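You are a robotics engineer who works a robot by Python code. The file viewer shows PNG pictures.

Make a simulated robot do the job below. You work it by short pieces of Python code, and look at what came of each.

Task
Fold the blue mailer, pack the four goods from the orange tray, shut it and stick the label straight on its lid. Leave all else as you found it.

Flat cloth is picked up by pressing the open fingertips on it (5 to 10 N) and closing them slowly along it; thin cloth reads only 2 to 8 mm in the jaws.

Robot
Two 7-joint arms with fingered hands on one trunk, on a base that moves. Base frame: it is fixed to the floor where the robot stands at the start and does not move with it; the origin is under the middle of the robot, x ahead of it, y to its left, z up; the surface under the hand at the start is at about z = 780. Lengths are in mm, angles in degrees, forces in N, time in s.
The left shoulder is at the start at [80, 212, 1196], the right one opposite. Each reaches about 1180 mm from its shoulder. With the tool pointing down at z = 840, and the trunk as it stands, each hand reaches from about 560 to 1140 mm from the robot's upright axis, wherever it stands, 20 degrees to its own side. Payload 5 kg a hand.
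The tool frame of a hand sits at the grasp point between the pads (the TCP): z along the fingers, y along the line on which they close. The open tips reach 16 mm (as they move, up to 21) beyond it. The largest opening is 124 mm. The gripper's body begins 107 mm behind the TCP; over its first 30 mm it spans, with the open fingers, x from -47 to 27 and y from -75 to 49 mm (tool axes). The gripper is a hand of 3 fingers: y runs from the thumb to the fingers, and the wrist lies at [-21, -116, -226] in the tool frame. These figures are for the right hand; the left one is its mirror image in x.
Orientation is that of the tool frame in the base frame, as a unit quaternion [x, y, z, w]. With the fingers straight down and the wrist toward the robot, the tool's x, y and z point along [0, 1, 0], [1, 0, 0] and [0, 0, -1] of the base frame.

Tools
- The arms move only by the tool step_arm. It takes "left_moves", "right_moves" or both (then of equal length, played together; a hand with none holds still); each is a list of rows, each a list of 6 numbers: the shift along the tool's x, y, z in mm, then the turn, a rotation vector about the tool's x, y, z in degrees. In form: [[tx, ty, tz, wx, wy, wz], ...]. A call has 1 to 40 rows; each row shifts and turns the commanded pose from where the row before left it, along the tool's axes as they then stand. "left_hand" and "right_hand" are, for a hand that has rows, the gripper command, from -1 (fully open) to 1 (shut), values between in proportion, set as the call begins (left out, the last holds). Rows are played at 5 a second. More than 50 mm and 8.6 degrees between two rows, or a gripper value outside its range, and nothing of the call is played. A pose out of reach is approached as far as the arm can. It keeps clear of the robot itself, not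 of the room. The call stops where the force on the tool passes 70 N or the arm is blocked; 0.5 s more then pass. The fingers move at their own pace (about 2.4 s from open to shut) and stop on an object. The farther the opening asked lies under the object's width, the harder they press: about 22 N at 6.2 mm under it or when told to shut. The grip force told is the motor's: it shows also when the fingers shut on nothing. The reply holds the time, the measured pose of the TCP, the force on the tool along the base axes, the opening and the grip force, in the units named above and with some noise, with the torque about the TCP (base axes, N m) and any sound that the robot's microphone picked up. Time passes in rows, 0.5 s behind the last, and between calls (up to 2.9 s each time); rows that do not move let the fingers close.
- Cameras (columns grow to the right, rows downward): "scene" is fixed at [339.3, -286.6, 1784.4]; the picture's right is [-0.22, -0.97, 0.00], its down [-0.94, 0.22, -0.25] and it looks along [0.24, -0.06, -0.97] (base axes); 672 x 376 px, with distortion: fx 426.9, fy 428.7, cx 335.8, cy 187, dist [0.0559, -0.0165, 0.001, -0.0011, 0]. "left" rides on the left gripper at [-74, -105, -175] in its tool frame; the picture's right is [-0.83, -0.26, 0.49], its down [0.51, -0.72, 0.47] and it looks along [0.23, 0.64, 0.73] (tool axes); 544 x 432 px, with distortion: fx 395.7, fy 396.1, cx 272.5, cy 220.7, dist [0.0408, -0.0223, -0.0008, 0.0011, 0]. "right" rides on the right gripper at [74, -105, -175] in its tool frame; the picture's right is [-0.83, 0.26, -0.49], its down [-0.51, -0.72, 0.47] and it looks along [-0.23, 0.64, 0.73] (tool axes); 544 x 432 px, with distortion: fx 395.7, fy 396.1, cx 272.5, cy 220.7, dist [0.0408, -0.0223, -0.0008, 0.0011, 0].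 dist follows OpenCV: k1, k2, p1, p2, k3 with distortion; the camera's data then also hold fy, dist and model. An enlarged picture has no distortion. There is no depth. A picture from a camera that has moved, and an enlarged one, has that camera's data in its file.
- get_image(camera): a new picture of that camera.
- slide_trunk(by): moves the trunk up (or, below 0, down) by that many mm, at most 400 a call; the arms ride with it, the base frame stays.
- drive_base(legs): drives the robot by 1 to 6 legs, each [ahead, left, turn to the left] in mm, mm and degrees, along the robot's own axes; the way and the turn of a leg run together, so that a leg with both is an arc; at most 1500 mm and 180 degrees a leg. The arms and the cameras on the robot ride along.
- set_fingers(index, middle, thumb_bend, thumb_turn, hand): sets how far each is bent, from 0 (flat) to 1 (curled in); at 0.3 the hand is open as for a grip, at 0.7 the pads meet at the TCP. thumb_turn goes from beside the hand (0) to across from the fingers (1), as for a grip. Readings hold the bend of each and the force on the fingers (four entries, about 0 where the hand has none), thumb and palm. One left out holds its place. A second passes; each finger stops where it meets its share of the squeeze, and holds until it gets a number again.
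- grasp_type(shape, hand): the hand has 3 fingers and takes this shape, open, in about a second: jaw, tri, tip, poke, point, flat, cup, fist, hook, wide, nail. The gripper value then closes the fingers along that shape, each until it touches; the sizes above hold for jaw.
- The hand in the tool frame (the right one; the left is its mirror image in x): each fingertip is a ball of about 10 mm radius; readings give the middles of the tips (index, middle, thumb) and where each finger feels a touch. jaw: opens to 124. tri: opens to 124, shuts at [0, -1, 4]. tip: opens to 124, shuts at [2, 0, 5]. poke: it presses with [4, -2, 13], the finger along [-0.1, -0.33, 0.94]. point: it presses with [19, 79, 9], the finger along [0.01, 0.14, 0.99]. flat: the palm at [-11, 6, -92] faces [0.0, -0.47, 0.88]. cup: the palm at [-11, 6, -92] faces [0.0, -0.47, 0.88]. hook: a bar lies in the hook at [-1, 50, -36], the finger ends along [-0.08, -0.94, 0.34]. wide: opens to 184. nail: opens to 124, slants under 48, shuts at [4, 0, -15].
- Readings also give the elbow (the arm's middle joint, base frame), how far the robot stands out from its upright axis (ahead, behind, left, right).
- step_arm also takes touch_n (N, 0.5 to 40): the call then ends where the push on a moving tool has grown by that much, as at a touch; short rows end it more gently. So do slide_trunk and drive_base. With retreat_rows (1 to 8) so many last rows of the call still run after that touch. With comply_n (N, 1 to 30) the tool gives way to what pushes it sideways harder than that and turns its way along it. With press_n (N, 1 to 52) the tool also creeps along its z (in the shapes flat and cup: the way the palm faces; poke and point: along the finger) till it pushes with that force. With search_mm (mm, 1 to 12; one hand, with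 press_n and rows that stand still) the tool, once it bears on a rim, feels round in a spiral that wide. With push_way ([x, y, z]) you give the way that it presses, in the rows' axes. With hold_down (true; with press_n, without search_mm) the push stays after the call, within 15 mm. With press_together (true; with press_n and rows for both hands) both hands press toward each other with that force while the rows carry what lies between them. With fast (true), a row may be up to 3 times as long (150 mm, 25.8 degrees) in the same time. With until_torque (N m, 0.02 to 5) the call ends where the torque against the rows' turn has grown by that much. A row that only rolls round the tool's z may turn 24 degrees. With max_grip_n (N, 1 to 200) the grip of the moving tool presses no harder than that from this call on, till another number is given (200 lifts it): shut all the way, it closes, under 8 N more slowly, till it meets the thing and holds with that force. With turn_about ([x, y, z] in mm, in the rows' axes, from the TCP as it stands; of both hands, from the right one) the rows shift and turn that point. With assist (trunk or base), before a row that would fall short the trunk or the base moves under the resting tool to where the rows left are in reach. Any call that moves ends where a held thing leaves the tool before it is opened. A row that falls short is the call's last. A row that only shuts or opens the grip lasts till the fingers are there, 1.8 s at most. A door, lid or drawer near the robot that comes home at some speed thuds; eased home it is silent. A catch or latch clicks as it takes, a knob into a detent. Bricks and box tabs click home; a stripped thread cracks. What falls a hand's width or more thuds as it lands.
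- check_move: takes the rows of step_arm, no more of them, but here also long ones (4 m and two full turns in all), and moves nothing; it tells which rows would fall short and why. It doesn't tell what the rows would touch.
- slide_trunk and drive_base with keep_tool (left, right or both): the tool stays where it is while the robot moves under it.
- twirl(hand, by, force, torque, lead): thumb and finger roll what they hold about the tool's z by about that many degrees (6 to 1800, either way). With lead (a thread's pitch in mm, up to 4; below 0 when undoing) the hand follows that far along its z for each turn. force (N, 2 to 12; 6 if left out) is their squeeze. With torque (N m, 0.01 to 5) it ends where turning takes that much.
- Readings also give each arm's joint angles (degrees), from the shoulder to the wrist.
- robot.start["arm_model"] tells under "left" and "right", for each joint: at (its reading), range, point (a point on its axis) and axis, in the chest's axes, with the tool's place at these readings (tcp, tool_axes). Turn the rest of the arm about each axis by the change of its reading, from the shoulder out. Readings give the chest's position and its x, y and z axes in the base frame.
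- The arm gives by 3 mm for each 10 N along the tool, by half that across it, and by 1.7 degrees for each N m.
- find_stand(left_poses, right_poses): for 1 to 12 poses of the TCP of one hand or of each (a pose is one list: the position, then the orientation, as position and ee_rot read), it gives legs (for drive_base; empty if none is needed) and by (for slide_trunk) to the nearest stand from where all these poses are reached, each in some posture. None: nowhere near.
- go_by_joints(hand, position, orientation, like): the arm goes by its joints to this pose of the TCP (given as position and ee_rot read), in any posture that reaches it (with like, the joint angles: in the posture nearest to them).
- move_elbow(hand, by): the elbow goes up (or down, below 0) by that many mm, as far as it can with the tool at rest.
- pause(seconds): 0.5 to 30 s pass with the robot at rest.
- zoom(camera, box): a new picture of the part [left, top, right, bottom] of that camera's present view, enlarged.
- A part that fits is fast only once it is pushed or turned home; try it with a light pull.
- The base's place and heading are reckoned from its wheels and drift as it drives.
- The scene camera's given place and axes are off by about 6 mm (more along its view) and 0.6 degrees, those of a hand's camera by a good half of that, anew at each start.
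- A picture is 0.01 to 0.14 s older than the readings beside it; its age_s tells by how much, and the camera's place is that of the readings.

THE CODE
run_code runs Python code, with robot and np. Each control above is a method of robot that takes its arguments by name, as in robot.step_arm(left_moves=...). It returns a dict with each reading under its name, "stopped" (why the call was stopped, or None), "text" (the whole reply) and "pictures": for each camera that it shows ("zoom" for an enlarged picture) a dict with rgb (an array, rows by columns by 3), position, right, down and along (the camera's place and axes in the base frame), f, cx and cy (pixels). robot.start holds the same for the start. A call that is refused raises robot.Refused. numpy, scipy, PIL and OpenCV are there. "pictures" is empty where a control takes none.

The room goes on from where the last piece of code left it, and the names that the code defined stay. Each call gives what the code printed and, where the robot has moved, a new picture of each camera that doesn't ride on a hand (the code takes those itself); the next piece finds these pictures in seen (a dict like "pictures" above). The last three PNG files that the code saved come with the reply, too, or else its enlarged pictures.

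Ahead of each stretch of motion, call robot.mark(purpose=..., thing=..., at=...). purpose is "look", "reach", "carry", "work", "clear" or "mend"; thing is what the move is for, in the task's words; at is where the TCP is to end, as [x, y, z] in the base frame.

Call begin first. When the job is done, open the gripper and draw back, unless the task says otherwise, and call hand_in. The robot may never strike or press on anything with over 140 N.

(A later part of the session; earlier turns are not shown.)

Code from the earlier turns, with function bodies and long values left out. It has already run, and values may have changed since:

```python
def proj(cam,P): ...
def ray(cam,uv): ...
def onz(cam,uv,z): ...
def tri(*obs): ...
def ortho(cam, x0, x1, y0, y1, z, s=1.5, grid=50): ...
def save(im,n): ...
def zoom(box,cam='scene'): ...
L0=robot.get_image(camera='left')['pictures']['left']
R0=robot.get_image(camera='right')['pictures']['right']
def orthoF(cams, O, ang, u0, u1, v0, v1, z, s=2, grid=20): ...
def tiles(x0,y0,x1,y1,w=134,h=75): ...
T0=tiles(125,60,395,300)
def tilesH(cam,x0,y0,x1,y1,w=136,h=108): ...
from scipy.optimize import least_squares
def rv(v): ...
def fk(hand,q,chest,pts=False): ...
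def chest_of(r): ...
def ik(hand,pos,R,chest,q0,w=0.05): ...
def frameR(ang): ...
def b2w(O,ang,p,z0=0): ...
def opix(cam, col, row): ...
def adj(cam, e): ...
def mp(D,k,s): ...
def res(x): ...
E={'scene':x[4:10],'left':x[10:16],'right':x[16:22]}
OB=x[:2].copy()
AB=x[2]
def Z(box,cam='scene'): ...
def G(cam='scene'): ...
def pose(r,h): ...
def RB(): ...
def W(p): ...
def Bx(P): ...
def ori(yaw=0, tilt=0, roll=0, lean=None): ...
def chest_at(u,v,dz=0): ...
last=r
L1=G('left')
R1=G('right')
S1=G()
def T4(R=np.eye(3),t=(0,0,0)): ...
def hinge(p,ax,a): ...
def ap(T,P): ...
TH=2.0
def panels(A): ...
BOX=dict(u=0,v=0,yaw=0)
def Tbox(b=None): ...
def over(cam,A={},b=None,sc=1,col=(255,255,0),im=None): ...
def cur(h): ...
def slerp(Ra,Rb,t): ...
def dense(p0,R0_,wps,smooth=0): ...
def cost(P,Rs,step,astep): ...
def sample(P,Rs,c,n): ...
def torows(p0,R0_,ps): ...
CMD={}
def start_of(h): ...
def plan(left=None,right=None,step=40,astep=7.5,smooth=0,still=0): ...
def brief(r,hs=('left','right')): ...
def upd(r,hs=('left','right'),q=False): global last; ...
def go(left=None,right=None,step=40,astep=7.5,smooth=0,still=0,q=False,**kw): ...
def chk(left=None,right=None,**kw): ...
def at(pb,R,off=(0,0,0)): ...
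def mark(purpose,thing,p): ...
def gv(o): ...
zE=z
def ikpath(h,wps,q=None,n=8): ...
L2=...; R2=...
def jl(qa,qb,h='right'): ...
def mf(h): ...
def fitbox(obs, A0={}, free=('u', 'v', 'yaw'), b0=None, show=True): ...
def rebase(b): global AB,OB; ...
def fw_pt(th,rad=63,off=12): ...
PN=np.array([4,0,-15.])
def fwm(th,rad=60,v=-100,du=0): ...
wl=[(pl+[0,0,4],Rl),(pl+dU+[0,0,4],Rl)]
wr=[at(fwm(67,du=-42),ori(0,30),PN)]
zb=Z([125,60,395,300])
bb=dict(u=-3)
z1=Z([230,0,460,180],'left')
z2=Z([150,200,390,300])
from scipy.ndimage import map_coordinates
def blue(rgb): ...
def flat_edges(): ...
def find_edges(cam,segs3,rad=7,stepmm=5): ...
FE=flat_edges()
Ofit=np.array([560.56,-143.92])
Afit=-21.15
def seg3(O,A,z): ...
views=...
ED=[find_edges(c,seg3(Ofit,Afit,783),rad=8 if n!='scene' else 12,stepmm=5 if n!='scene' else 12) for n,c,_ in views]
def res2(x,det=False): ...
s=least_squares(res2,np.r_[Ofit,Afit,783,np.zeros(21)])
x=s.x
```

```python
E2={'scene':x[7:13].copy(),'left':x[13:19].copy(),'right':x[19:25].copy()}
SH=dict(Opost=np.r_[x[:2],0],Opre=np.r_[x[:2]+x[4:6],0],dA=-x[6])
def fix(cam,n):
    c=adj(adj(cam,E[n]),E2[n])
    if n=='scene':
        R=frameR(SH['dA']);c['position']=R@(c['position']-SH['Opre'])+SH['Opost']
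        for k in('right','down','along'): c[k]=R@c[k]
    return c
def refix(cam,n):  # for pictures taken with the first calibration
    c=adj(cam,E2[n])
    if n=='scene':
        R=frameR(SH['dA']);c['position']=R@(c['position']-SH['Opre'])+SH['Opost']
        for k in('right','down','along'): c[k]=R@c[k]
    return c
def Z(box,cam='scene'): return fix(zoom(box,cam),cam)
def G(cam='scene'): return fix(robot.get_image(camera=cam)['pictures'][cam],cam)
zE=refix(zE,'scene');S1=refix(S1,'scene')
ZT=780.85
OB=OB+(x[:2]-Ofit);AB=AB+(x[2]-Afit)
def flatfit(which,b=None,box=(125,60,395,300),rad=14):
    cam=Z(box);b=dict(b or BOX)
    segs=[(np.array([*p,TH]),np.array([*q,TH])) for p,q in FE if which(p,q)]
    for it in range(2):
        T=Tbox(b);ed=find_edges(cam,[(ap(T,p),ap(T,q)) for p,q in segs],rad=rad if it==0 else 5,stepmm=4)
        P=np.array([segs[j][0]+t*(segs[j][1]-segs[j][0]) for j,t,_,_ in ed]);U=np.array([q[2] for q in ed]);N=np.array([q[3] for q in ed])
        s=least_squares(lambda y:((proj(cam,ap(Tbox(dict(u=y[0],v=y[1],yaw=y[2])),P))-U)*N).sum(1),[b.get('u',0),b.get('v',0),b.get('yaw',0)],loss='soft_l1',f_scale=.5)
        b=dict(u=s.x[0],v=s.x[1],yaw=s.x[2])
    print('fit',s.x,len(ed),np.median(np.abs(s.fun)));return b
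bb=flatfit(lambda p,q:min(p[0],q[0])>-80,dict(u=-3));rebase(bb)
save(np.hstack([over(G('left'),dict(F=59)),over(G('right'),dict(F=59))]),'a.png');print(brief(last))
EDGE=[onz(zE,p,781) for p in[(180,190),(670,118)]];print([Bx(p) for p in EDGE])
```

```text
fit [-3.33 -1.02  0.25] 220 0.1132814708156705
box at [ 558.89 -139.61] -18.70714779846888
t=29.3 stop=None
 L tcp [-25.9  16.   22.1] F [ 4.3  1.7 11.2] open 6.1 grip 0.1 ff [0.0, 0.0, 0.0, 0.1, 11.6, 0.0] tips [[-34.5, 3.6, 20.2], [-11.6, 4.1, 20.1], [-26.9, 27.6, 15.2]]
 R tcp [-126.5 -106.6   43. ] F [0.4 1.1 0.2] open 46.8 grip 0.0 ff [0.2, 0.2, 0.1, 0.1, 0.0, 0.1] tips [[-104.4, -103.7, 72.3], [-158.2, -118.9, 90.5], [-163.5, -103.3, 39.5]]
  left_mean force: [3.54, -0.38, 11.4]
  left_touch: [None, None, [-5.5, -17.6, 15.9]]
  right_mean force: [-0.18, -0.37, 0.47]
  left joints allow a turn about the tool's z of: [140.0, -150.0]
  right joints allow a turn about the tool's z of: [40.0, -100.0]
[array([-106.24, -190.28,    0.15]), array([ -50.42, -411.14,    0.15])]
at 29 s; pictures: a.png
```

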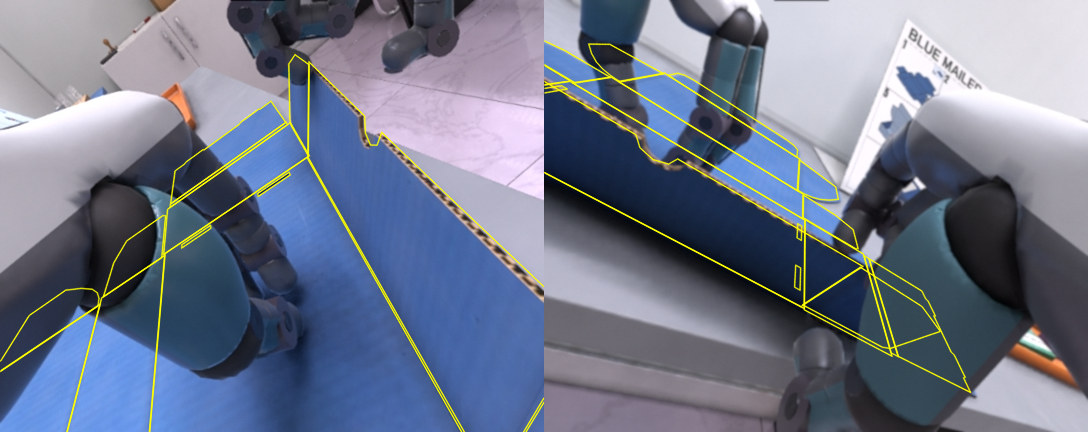

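```python
Rl=CMD['left'][1]
wl=[at([-32,16,27],Rl),at([-66,16,26],Rl),at([-110,16,26],Rl)]
wr=[at(fwm(67,du=-44,v=-101),ori(0,30),PN)]
mark('carry','blue mailer',wl[-1][0])
go(wl,wr,step=10,still=1)
bb=flatfit(lambda p,q:min(p[0],q[0])>-80,dict(u=-43),rad=16);rebase(bb)
save(np.hstack([over(G('left'),dict(F=66)),over(G('right'),dict(F=66))]),'a.png');print(brief(last));print([Bx(p) for p in EDGE])
```

```text
t=32.5 stop=None
 L tcp [-110.4   15.5   26.4] F [-0.4 -0.4  0.2] open 4.3 grip 0.0 ff [0.0, 0.1, 0.1, 0.0, 0.0, 0.0] tips [[-119.0, 3.1, 24.6], [-96.2, 3.5, 24.3], [-110.4, 27.6, 19.4]]
 R tcp [-135.9 -105.8   43. ] F [ 0.7  1.  -0.9] open 46.8 grip 0.2 ff [0.0, 0.0, 0.1, 0.0, 0.1, 0.1] tips [[-113.9, -102.7, 72.4], [-167.5, -118.5, 90.5], [-173.0, -102.9, 39.5]]
  left joints allow a turn about the tool's z of: [150.0, -130.0]
  right joints allow a turn about the tool's z of: [40.0, -100.0]
fit [-42.93  -0.77  -0.86] 234 0.12448932364885149
box at [ 517.98 -126.57] -19.566144943783282
t=32.5 stop=None
 L tcp [-67.7  15.3  26.4] F [-0.4 -0.5  0.2] open 4.3 grip 0.0 ff [0.0, 0.1, 0.1, 0.0, 0.0, 0.0] tips [[-76.1, 2.7, 24.6], [-53.3, 3.5, 24.3], [-67.8, 27.4, 19.4]]
 R tcp [ -91.4 -106.4   43. ] F [ 0.7  1.  -0.9] open 46.8 grip 0.2 ff [0.0, 0.0, 0.1, 0.0, 0.1, 0.1] tips [[-69.4, -103.0, 72.4], [-122.8, -119.6, 90.5], [-128.5, -104.1, 39.5]]
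  left joints allow a turn about the tool's z of: [150.0, -130.0]
  right joints allow a turn about the tool's z of: [40.0, -100.0]
[array([ -60.46, -190.44,    0.15]), array([  -1.33, -410.44,    0.15])]
at 32 s; pictures: scene, a.png
```

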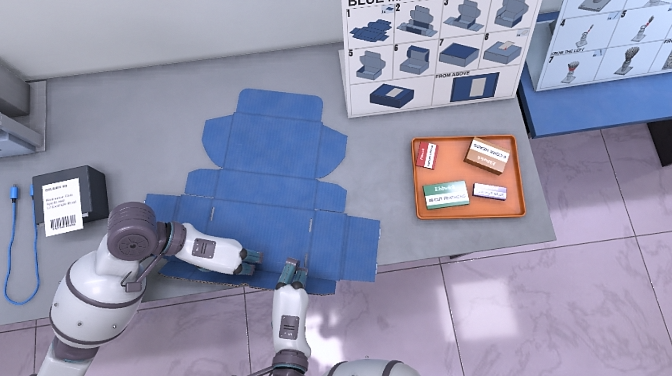

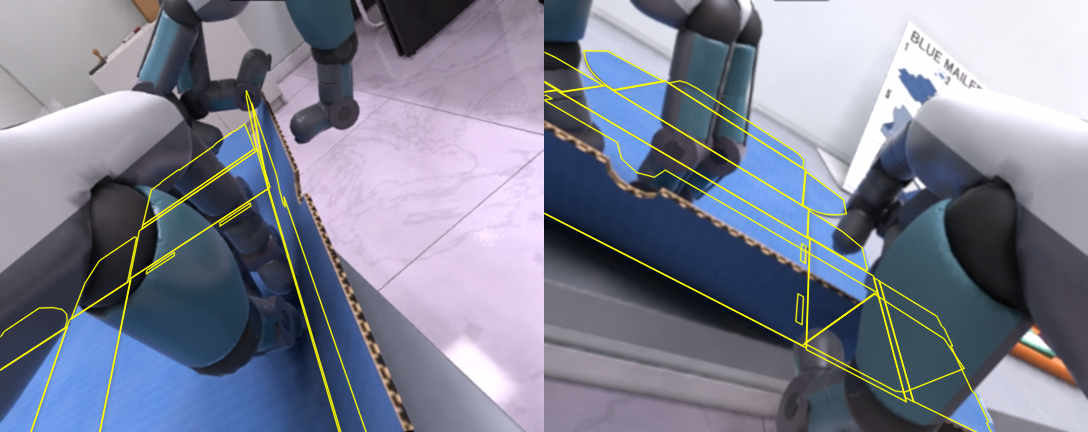

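```python
zl=Z([200,60,420,300],'left');zr=Z([0,100,340,380],'right')
im=over(zl,dict(F=58),sc=1.5);im2=over(zr,dict(F=58),sc=1.5);save(np.hstack([im,im2]),'a.png')
save(over(Z([150,215,390,315]),dict(F=58),sc=2),'b.png')
```

```text
at 32 s; pictures: a.png, b.png
```

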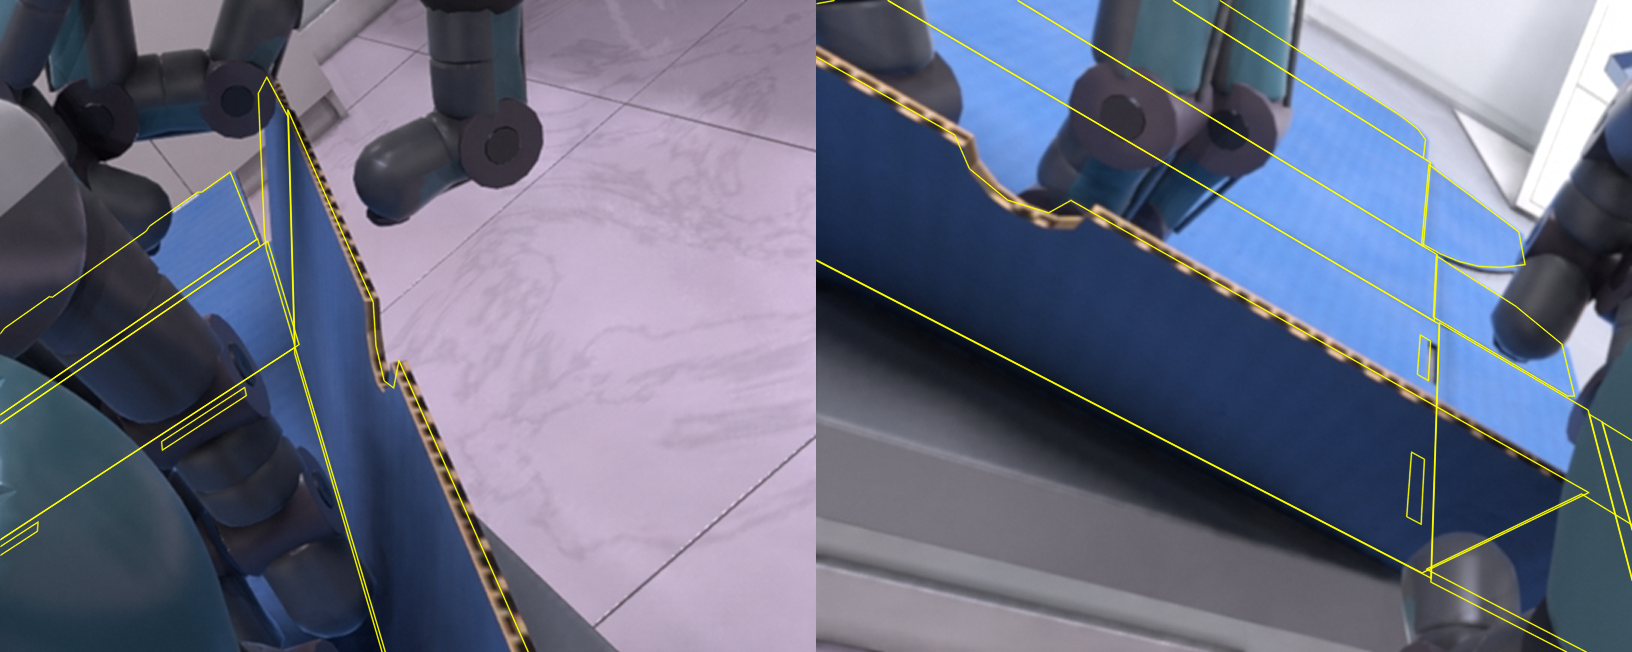

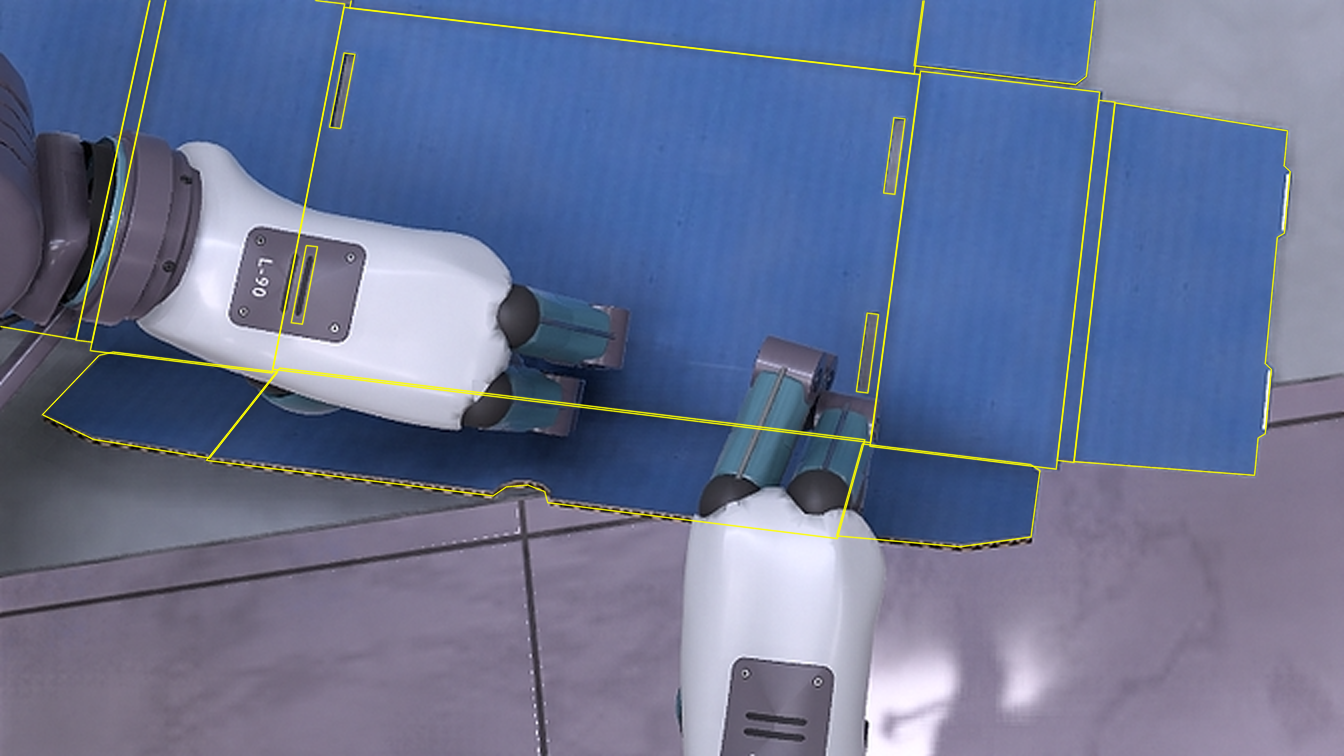

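```python
wl=[at([-45,18,60],ori(-88,15)),at([40,40,170],ori(-55,15))]
wr=[at(fwm(58,v=-90),ori(0,32),PN)]
rows,_=plan(wl,wr,smooth=20);c=robot.check_move(left_moves=rows['left'],right_moves=rows['right']);print(c['text'])
if 'fall short' not in c['text']:
    mark('reach','blue mailer, front wall and lid flap',wr[-1][0])
    go(wl,wr,smooth=20,step=30,right_hand=gv(30))
    Ra=G('right')
    go(right=wr,right_hand=1.0,max_grip_n=9,still=1)
    r=upd(robot.grasp_type(shape='hook',hand='left'));print(r['left_fingertips'],r['left_bend'],r['right_fingertips'])
    save(np.hstack([over(Ra,dict(F=57)),over(G('right'),dict(F=57)),over(G('left'),dict(F=57))]),'a.png')
```

```text
every row is in reach
left fingertips at the last pose, as now bent (base frame): [[565.0, -117.0, 948.0], [587.0, -110.0, 948.0], [566.0, -91.0, 943.0]]
right fingertips at the last pose, as now bent (base frame): [[414.0, -186.0, 851.0], [357.0, -183.0, 867.0], [359.0, -166.0, 816.0]]
t=34.3 stop=None
 L tcp [ 41.1  39.8 168.6] F [-0.1  0.2  1. ] open 4.3 grip 0.1 ff [0.1, 0.1, 0.0, 0.0, 0.0, 0.1] tips [[41.9, 24.7, 166.8], [59.7, 39.1, 166.7], [33.7, 49.4, 161.5]]
 R tcp [-99.7 -92.8  39.6] F [-0.9 -0.2  1.9] open 29.5 grip 0.0 ff [0.0, 2.5, 0.1, 0.0, 0.0, 0.0] tips [[-86.0, -88.5, 65.4], [-134.8, -106.0, 85.5], [-130.0, -89.6, 41.1]]
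  right_touch: [None, [-14.5, -1.1, -28.3], None]
  left joints allow a turn about the tool's z of: [180.0, -90.0]
  right joints allow a turn about the tool's z of: [20.0, -100.0]
t=36.9 stop=None
 R tcp [-99.4 -93.1  39.1] F [0.3 0.9 1.7] open 0.2 grip 8.8 ff [8.2, 0.1, 0.0, 0.0, 7.0, 0.0] tips [[-102.2, -87.3, 55.2], [-139.1, -105.8, 94.5], [-119.2, -90.7, 47.0]]
  left_mean force: [0.09, 0.08, -0.02]
  right_mean force: [-0.05, 0.1, 1.2]
  right_touch: [[2.6, -0.6, -8.6], None, [3.1, -4.8, -17.6]]
  right joints allow a turn about the tool's z of: [20.0, -100.0]
t=38.5 stop=None
 L tcp [ 41.1  39.7 168.4] F [ 0.2 -0.7 -1. ] open 40.2 grip 0.0 ff [0.0, 0.1, 0.1, 0.0, 0.1, 0.0] tips [[52.6, 4.6, 198.3], [78.8, 11.8, 192.2], [16.3, -33.1, 235.7]]
 R tcp [-99.5 -93.1  39.1] F [1.1 0.3 1.7] open 0.2 grip 9.3 ff [8.2, 0.1, 0.1, 0.0, 7.0, 0.0] tips [[-102.3, -87.3, 55.2], [-139.5, -106.8, 98.1], [-119.3, -90.7, 47.0]]
  right_touch: [[3.3, -1.1, -9.0], None, [2.7, -4.8, -16.8]]
[[-10.7, 41.9, -19.7], [14.9, 49.2, -11.4], [-62.0, 61.3, -53.4]] [0.59, 0.5, 0.76, 0.16] [[5.9, 6.1, -15.1], [-13.5, -2.7, -71.2], [2.4, -12.6, -17.1]]
at 38 s; pictures: scene, a.png
```

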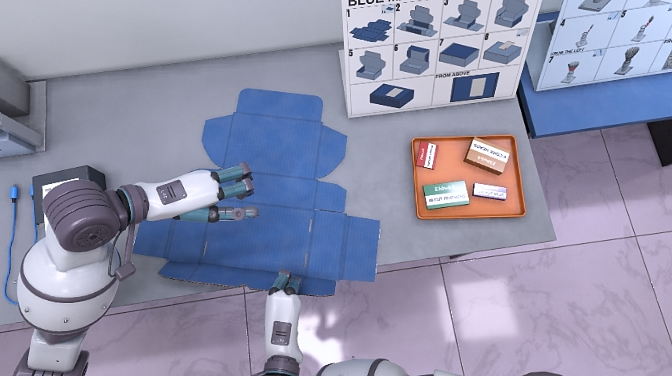

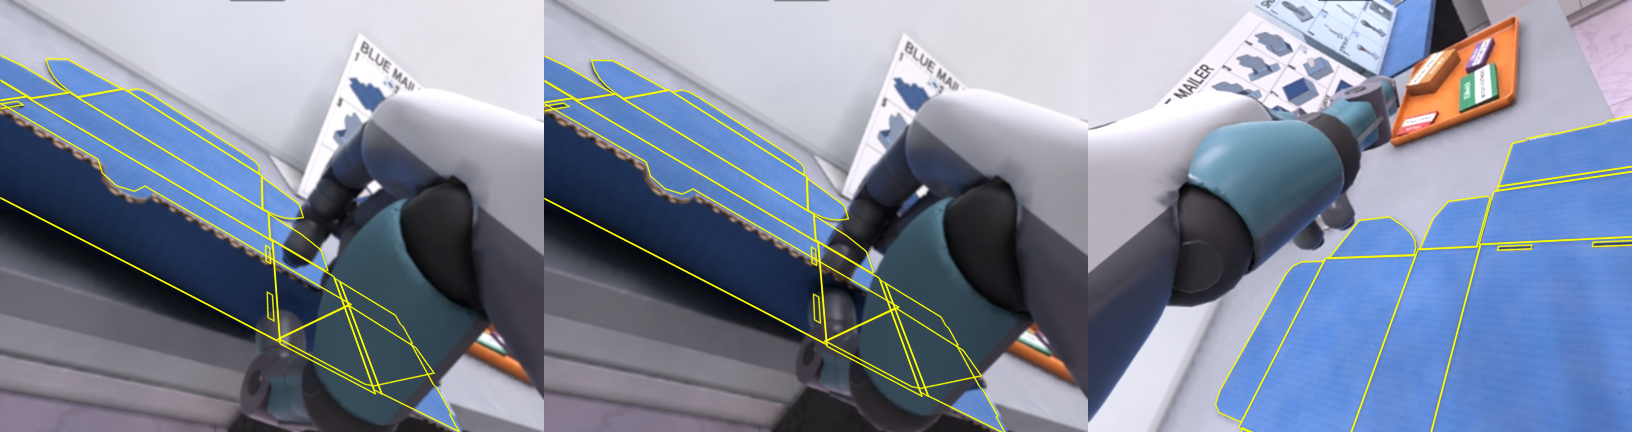

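```python
PN=np.array([4.2,-3.3,-16.])
wr=[at(fwm(t,rad=60,v=-89),ori(0,32+(55-t)*.15),PN) for t in(50,40,30,20,12)]
wl=[at([230,20,215],ori(-5,5))]
rows,_=plan(wl,wr,step=25,astep=5);c=robot.check_move(left_moves=rows['left'],right_moves=rows['right']);print(c['text'])
if 'fall short' not in c['text']:
    mark('work','blue mailer, tip it up by its front wall',wr[-1][0])
    go(wl,wr,step=20,astep=5,still=3);print(mf('right'))
    La=G('left');Ra=G('right');zs=Z([125,60,395,330])
    save(np.hstack([over(La,dict(F=12)),over(Ra,dict(F=12))]),'a.png');save(over(zs,dict(F=12),sc=2),'b.png')
```

```text
every row is in reach
left fingertips at the last pose, as now bent (base frame): [[773.0, -211.0, 1019.0], [791.0, -191.0, 1011.0], [767.0, -264.0, 1054.0]]
right fingertips at the last pose, as now bent (base frame): [[370.0, -166.0, 800.0], [324.0, -169.0, 839.0], [354.0, -163.0, 790.0]]
  !! right off by [-0.5  2.8  3.9], 0.7 deg
t=42.1 stop=None
 L tcp [230.5  20.2 214.4] F [0.6 0.  0.3] open 40.2 grip 0.0 ff [0.0, 0.0, 0.0, 0.0, 0.1, 0.0] tips [[269.1, 5.3, 237.7], [277.0, 31.1, 231.3], [277.9, -46.1, 270.7]]
 R tcp [-123.1  -90.4    6.9] F [-1.  -0.9  7.8] open 0.6 grip 9.3 ff [24.3, 0.0, 0.1, 0.0, 16.6, 0.0] tips [[-126.1, -83.9, 23.2], [-170.1, -104.1, 60.4], [-146.1, -87.0, 5.5]]
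  left_mean force: [0.1, -0.08, 0.23]
  right_mean force: [-1.93, -1.33, 8.16]
  right_touch: [[1.5, 0.9, -7.4], None, [3.3, -13.3, -19.3]]
  left joints allow a turn about the tool's z of: [120.0, -60.0]
  right joints allow a turn about the tool's z of: [0.0, -110.0]
[-1.37 -1.9   8.16]
at 42 s; pictures: scene, a.png, b.png
```

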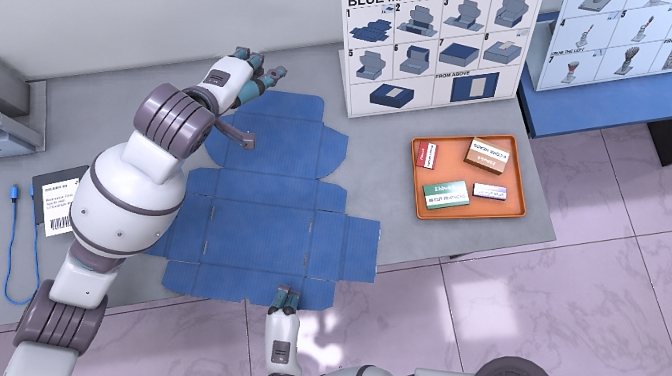

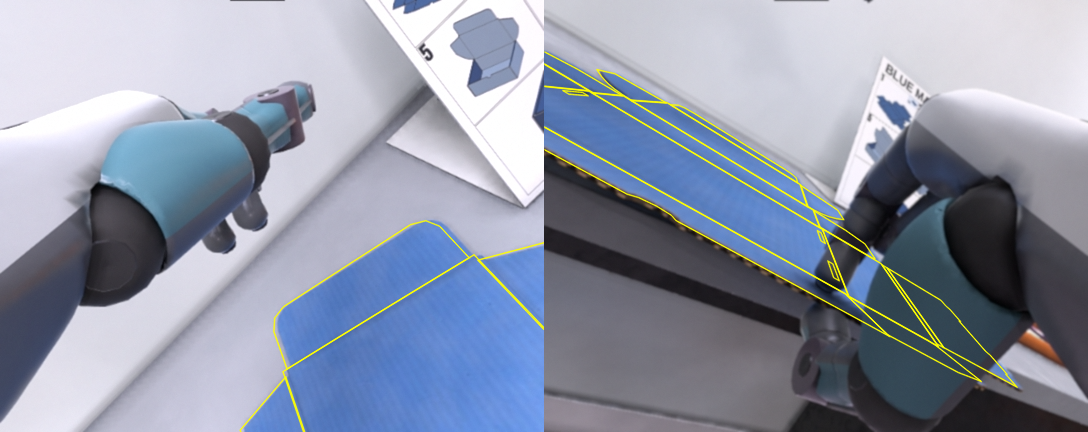

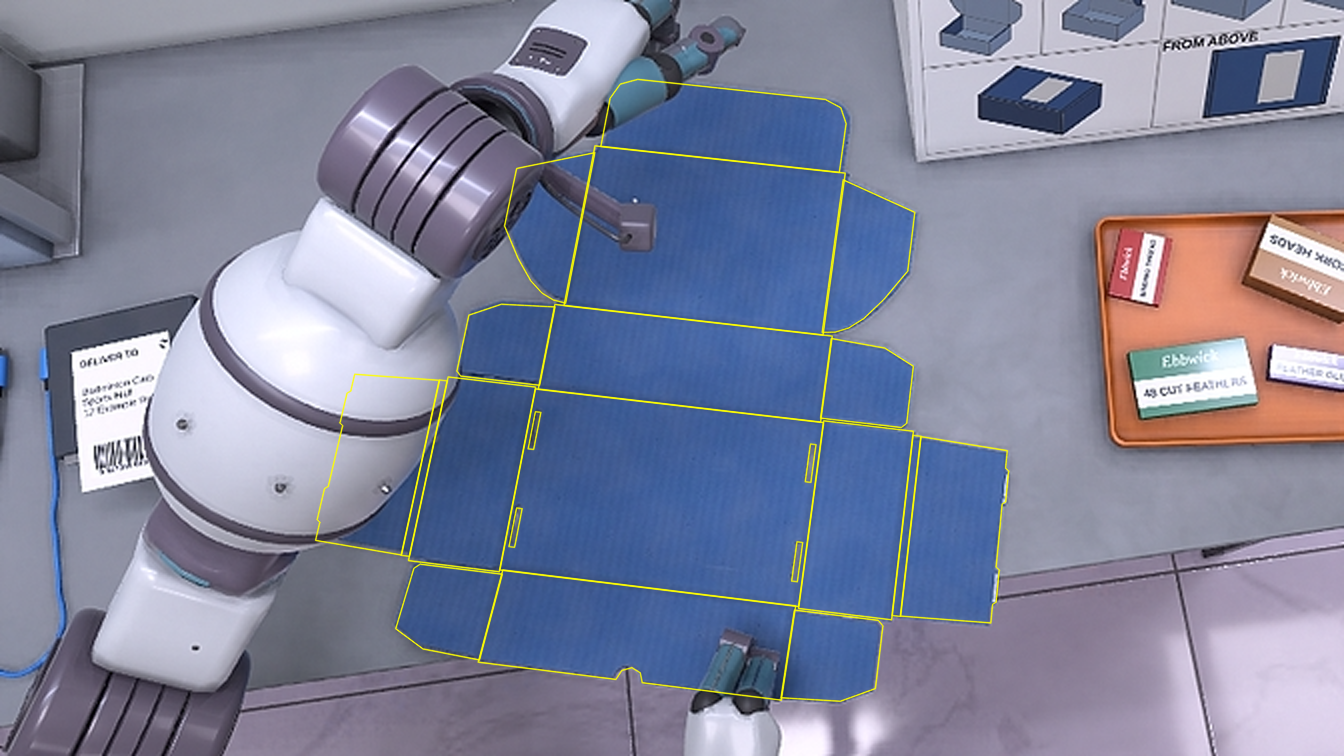

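```python
TI=np.array([3.6,30.8,-13.8])
Rr=ori(0,15)
w1=[at(fwm(20,rad=62,v=-89),ori(0,38),PN)]
w2=[at(fwm(25,rad=92,v=-95),ori(0,35),PN),at([-160,-190,60],ori(0,25),PN),at([-66,-268,42],Rr,TI),at([-65,-268,24],Rr,TI)]
rows,_=plan(None,w1+w2,step=25,smooth=8);c=robot.check_move(right_moves=rows['right']);print(c['text'])
if 'fall short' not in c['text']:
    mark('clear','blue mailer, front wall',w1[-1][0])
    go(right=w1,step=3,right_hand=gv(40),still=1,max_grip_n=200)
    mark('reach','blue mailer, right side panel',w2[-1][0])
    go(right=w2,step=28,smooth=10)
    print(last['right_joint angles'],last['right_fingertips'])
    bb=flatfit(lambda p,q:min(p[0],q[0])>-80);rebase(bb)
    Ra=G('right');zs=Z([125,180,395,330])
    save(over(Ra,dict(F=40)),'a.png');save(over(zs,dict(F=40),sc=2),'b.png')
```

```text
every row is in reach
right fingertips at the last pose, as now bent (base frame): [[347.0, -347.0, 800.0], [317.0, -357.0, 852.0], [322.0, -341.0, 791.0]]
t=43.3 stop=None
 R tcp [-122.   -92.7   11.9] F [-0.9 -0.3  0.3] open 35.6 grip 0.0 ff [0.0, 1.1, 0.0, 0.1, 0.0, 0.0] tips [[-108.6, -88.4, 41.4], [-164.1, -106.6, 57.0], [-154.3, -89.9, 5.2]]
  right_touch: [None, [-13.8, 7.3, -28.8], None]
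  right joints allow a turn about the tool's z of: [0.0, -110.0]
  !! right off by [1.9 0.4 0.7], 0.3 deg
t=46.2 stop=None
 R tcp [ -89.3 -271.2    3.4] F [ 0.6 -0.1  0.2] open 41.1 grip 0.0 ff [0.0, 0.1, 0.0, 0.0, 0.0, 0.0] tips [[-64.5, -266.9, 26.1], [-108.4, -284.0, 56.3], [-122.8, -268.2, 11.4]]
  right joints allow a turn about the tool's z of: [90.0, -330.0]
[-42.2, 120.2, 33.6, 132.3, 2.3, -57.9, 112.9] [[4.4, 29.9, -15.4], [-12.6, -4.5, -56.1], [3.1, -30.2, -16.5]]
fit [11.03  2.75  0.83] 170 0.0967288013985715
box at [ 529.3  -127.67] -18.740152715931693
at 46 s; pictures: scene, a.png, b.png
```

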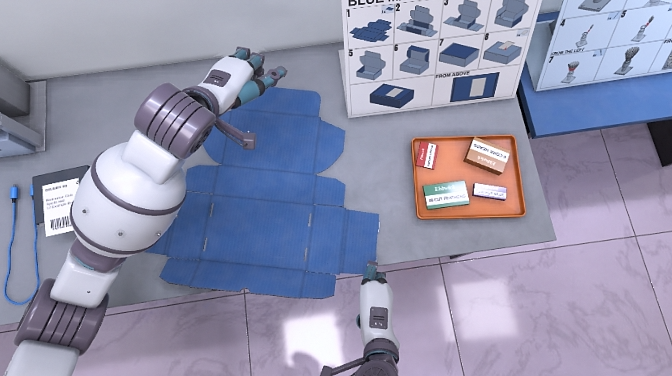

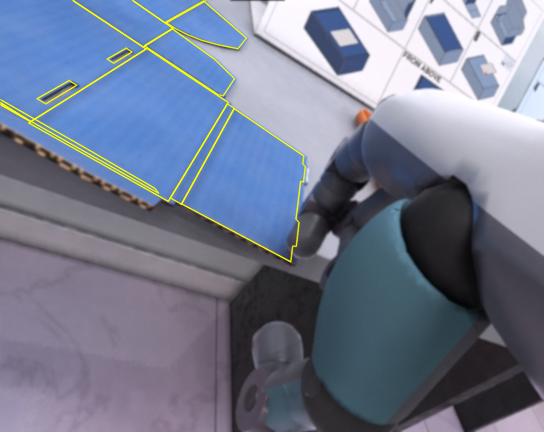

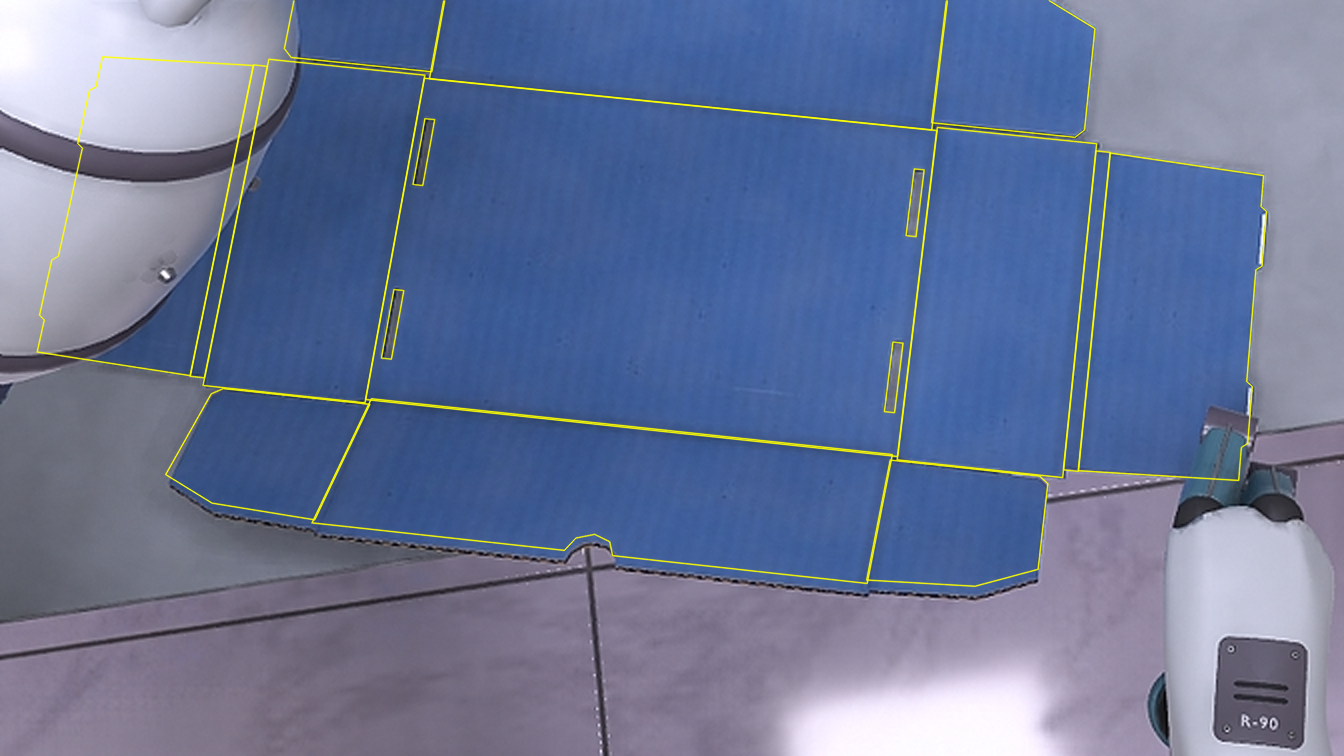

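```python
TM=np.array([14.9,49.2,-11.4]);Rh=ori(0,12)
print([Bx(p) for p in EDGE])
wl=[at([385,0,90],Rh,TM),at([388,0,30],Rh,TM)]
rows,_=plan(wl,None,smooth=20);c=robot.check_move(left_moves=rows['left']);print(c['text'])
if 'fall short' not in c['text']:
    mark('reach','blue mailer, lid flap',wl[-1][0])
    go(wl,smooth=20,step=35)
    go([at([388,0,8],Rh,TM)],step=4,touch_n=2)
    print(last['left_joint angles'],Bx(last['left_elbow']))
    save(over(Z([150,150,400,380],'left'),dict(F=33),sc=2),'a.png')
```

```text
[array([ -74.27, -192.14,    0.15]), array([ -18.32, -412.97,    0.15])]
every row is in reach
left fingertips at the last pose, as now bent (base frame): [[880.0, -276.0, 818.0], [894.0, -252.0, 810.0], [873.0, -326.0, 852.0]]
t=48.5 stop=None
 L tcp [341.5 -16.2   8.4] F [-0.4  1.   0.5] open 40.2 grip 0.0 ff [0.0, 0.1, 0.0, 0.0, 0.0, 0.0] tips [[378.1, -27.7, 36.4], [384.5, -1.3, 30.7], [387.2, -78.1, 70.9]]
  left joints allow a turn about the tool's z of: [60.0, -50.0]
t=50.5 stop=stopped in row 6 (left hand): the force on the tool changed by as much as was asked; the commanded pose now lies on the row's line, as far along as the tool got
 L tcp [342.7 -15.9 -12.1] F [-0.   0.7  0.7] open 39.9 grip 0.1 ff [0.1, 0.9, 0.0, 0.1, 0.0, 0.0] tips [[379.3, -27.4, 15.9], [385.6, -1.0, 10.2], [388.4, -77.8, 50.4]]
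  left_touch: [None, [16.5, 40.4, -2.6], None]
  left joints allow a turn about the tool's z of: [60.0, -50.0]
  stopped in row 6 (left hand): the force on the tool changed by as much as was asked; the commanded pose now lies on the row's line, as far along as the tool got
[86.4, 2.4, -38.6, 48.0, 6.3, -53.0, 36.1] [-218.04  198.23  168.65]
at 51 s; pictures: scene, a.png
```

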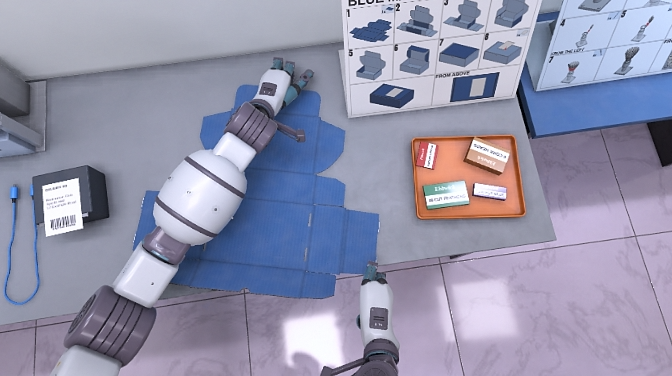

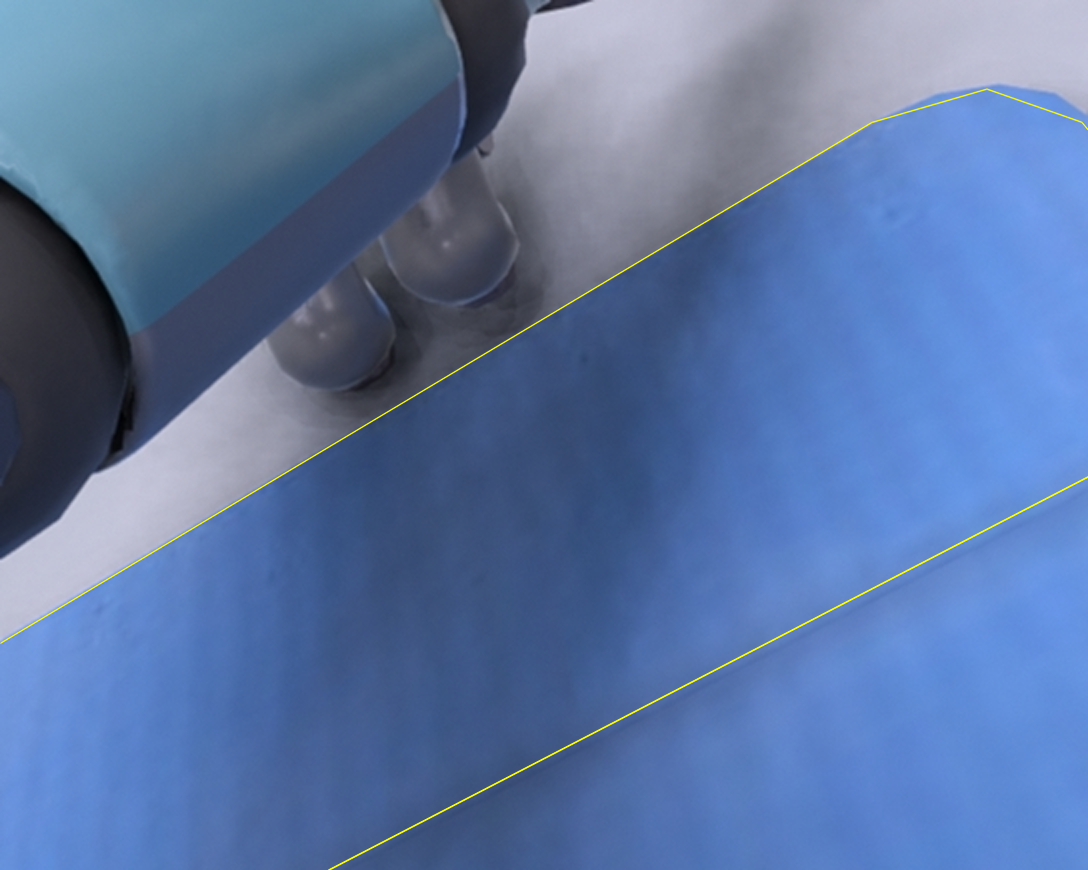

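```python
p,R=cur('left');p1=p+RB()@np.array([-8,0,-1.0]);p2=p+RB()@np.array([-30,0,-1.0])
mark('carry','blue mailer',p2)
go([(p1,R),(p2,R)],step=5,still=2);print(mf('left'))
bb=flatfit(lambda p,q:min(p[0],q[0])>-80,dict(u=-22),rad=16);rebase(bb);print([Bx(p) for p in EDGE]);print(brief(last))
save(over(Z([150,150,400,380],'left'),dict(F=33),sc=1),'a.png');save(over(Z([150,100,400,330],'right'),dict(F=33),sc=1),'b.png')
```

```text
t=52.5 stop=None
 L tcp [313.6 -15.6 -13.6] F [1.4 0.3 2.2] open 39.9 grip 0.1 ff [0.0, 2.9, 0.1, 0.0, 0.0, 0.0] tips [[350.2, -27.2, 14.5], [355.7, -0.5, 8.6], [359.1, -77.8, 48.9]]
  left_mean force: [0.62, 0.01, 2.78]
  left_touch: [None, [16.2, 39.8, -4.1], None]
  right_mean force: [0.13, 0.05, -0.24]
  left joints allow a turn about the tool's z of: [70.0, -60.0]
[0.58 0.21 2.78]
fit [-19.4    0.11   0.  ] 172 0.1010902497549325
box at [ 510.96 -121.34] -18.735894878483247
[array([ -54.89, -192.24,    0.15]), array([   1.05, -413.07,    0.15])]
t=52.5 stop=None
 L tcp [333.  -15.7 -13.6] F [1.4 0.3 2.2] open 39.9 grip 0.1 ff [0.0, 2.9, 0.1, 0.0, 0.0, 0.0] tips [[369.6, -27.4, 14.5], [375.1, -0.6, 8.6], [378.5, -77.9, 48.9]]
 R tcp [ -86.4 -272.6    3. ] F [ 0.1  0.1 -0.2] open 41.1 grip 0.0 ff [0.0, 0.0, 0.1, 0.0, 0.0, 0.1] tips [[-61.5, -268.6, 25.8], [-105.7, -285.1, 55.9], [-119.8, -269.0, 11.1]]
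  left_mean force: [0.62, 0.01, 2.78]
  left_touch: [None, [16.2, 39.8, -4.1], None]
  right_mean force: [0.13, 0.05, -0.24]
  left joints allow a turn about the tool's z of: [70.0, -60.0]
at 53 s; pictures: scene, a.png, b.png
```

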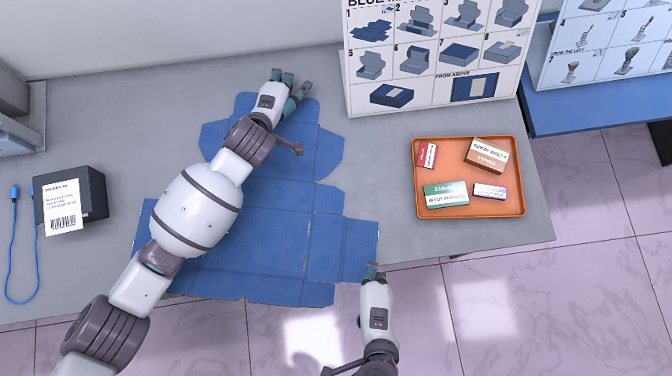

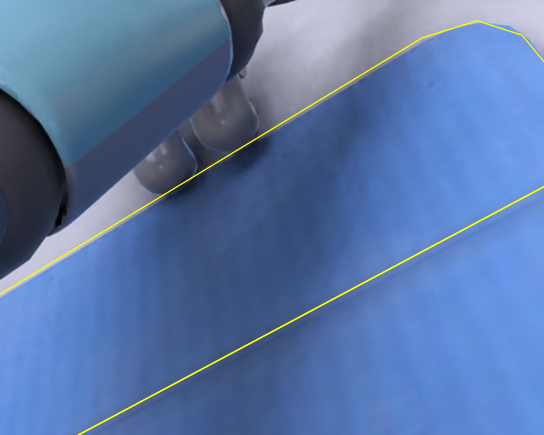

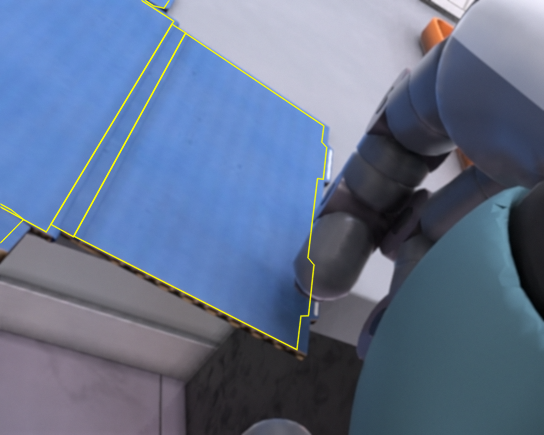

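```python
TI=np.array([4.4,29.9,-15.4])
mark('work','blue mailer, lever the lid up',at([-63,-266,3],Rr,TI)[0])
go([at([396,0,18],Rh,TM)],[at([-63,-266,17],Rr,TI)],step=6,q=True)
go(right=[at([-63,-266,4],Rr,TI)],step=2,still=4);print(mf('right'))
La=G('left');Ra=G('right');save(np.hstack([over(La,dict(F=33)),over(Ra,dict(F=33))]),'a.png')
zs=Z([125,60,395,330]);save(over(zs,dict(F=33),sc=2),'b.png')
```

```text
!! right off by [1.1 1.1 3.5], 0.8 deg
t=56.7 stop=None
 R tcp [ -86.9 -268.9  -15.1] F [ 0.4 -2.4  8.8] open 39.2 grip 0.0 ff [8.5, 0.0, 0.1, 0.1, 0.0, 0.1] tips [[-61.6, -265.8, 6.5], [-106.6, -281.5, 37.6], [-120.4, -265.3, -7.4]]
  left_mean force: [-0.08, 0.08, 0.21]
  right_mean force: [-0.05, -1.16, 8.28]
  right_touch: [[8.0, 24.9, -4.0], None, None]
  right joints allow a turn about the tool's z of: [80.0, -330.0]
[ 0.33 -1.11  8.28]
at 57 s; pictures: scene, a.png, b.png
```

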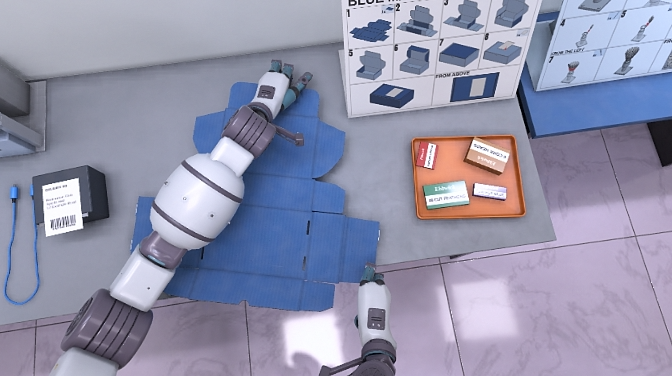

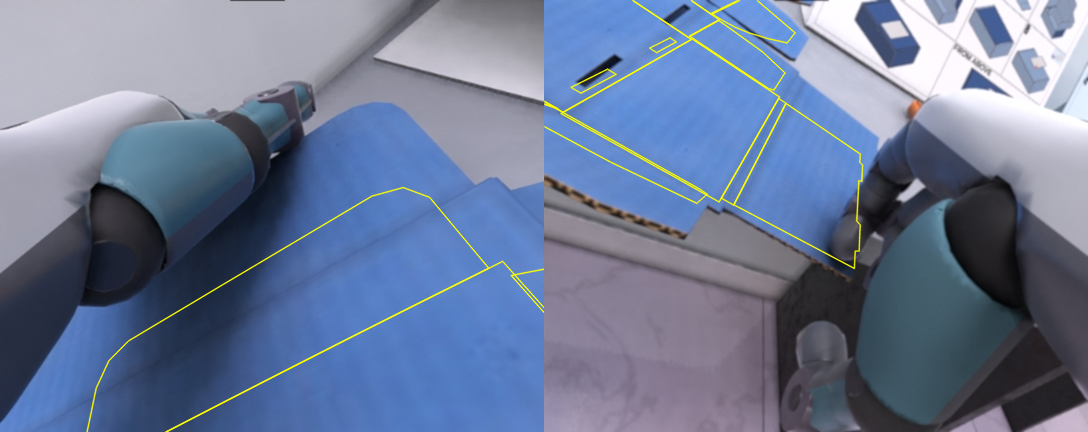

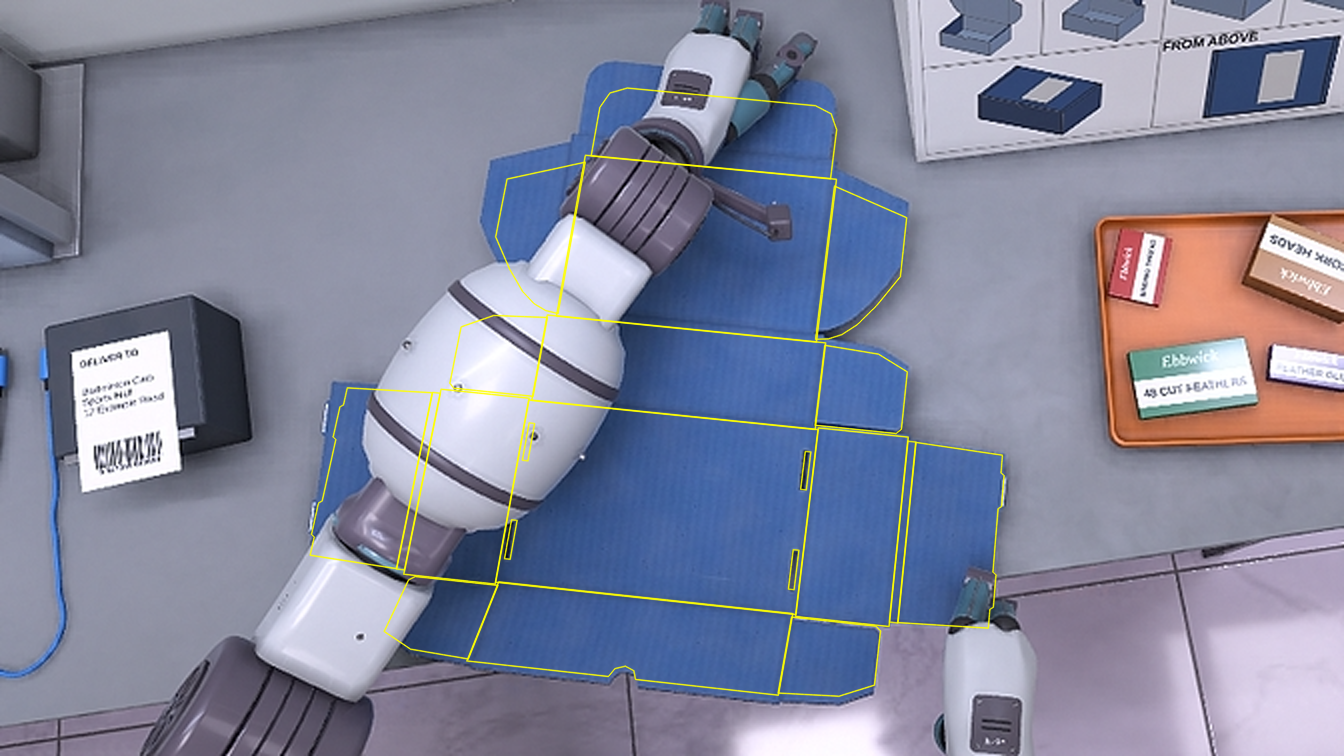

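```python
obs=[(La,(497,178),'Lid',(302.6,-113)),(zs,(836/2,169/2),'Lid',(302.6,-113)),(zs,(572/2,135/2),'Lid',(302.6,113)),(zs,(490/2,160/2),'WL',(272.9,178.6)),(zs,(909/2,204/2),'WR',(272.9,-178.6)),(zs,(331/2,382/2),'bL',(70.9,279.3))]
print(Bx(tri((La,(497,178)),(zs,(418,84.5)))[0]))
b,A=fitbox(obs,dict(F=33),free=('u','v','w','yaw','rx','ry'))
Pn=panels(A);print([Bx(ap(Tbox(b)@Pn['Flap'][0],[371.5,v,0])) for v in(-50,0,50)])
save(over(La,A,b,sc=1.5),'a.png');print(brief(last))
```

```text
[ 290.24 -116.4    54.63]
{'u': -5.0, 'v': -0.0, 'w': 17.8, 'yaw': -0.6, 'rx': 1.0, 'ry': -6.4} res mm [-0.3  0.1  0.1 -3.6  0.1  0.4  0.3  0.4  0.2  2.9 -0.3  0.1]
[array([363.72, -54.42,  58.03]), array([364.23,  -4.43,  58.87]), array([364.73,  45.56,  59.7 ])]
t=56.7 stop=None
 L tcp [349.1 -13.3  -2.5] F [ 0.3  0.2 -0.1] open 40.0 grip 0.0 ff [0.1, 0.0, 0.0, 0.1, 0.2, 0.1] tips [[385.7, -25.0, 25.5], [392.6, 1.5, 18.6], [394.8, -75.7, 59.6]]
 R tcp [ -86.9 -268.9  -15.1] F [ 0.4 -2.4  8.8] open 39.2 grip 0.0 ff [8.5, 0.0, 0.1, 0.1, 0.0, 0.1] tips [[-61.6, -265.8, 6.5], [-106.6, -281.5, 37.6], [-120.4, -265.3, -7.4]]
  left_mean force: [-0.08, 0.08, 0.21]
  right_mean force: [-0.05, -1.16, 8.28]
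  right_touch: [[8.0, 24.9, -4.0], None, None]
  right joints allow a turn about the tool's z of: [80.0, -330.0]
at 57 s; pictures: a.png
```

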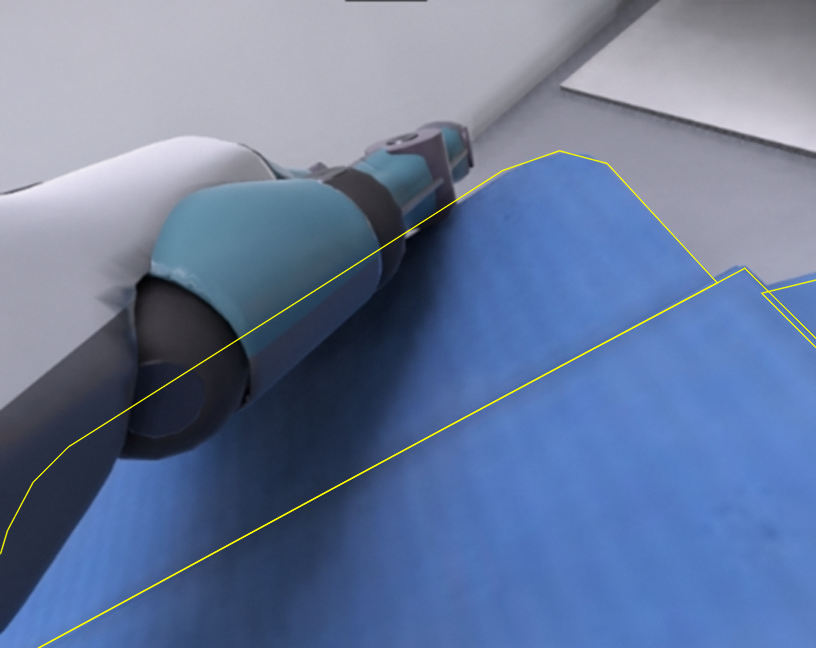

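```python
TLI=np.array([-10.7,41.9,-19.7]);Rh=ori(0,5)
wl=[at([372,-20,32],ori(0,8),TLI),at([344,-15,36],Rh,TLI)]
TIo=np.array([3.5,70.5,2.5]);Rr2=ori(35,10)
wr=[at([-63,-266,32],Rr,TI),at([-15,-205,55],ori(25,10),TIo),at([0,-183,32],Rr2,TIo)]
chk(wl,None);chk(None,wr)
```

```text
every row is in reach
left fingertips at the last pose, as now bent (base frame): [[832.0, -247.0, 817.0], [846.0, -223.0, 810.0], [829.0, -299.0, 850.0]]
every row is in reach
right fingertips at the last pose, as now bent (base frame): [[411.0, -306.0, 824.0], [376.0, -334.0, 859.0], [353.0, -324.0, 815.0]]
at 57 s; pictures: scene
```

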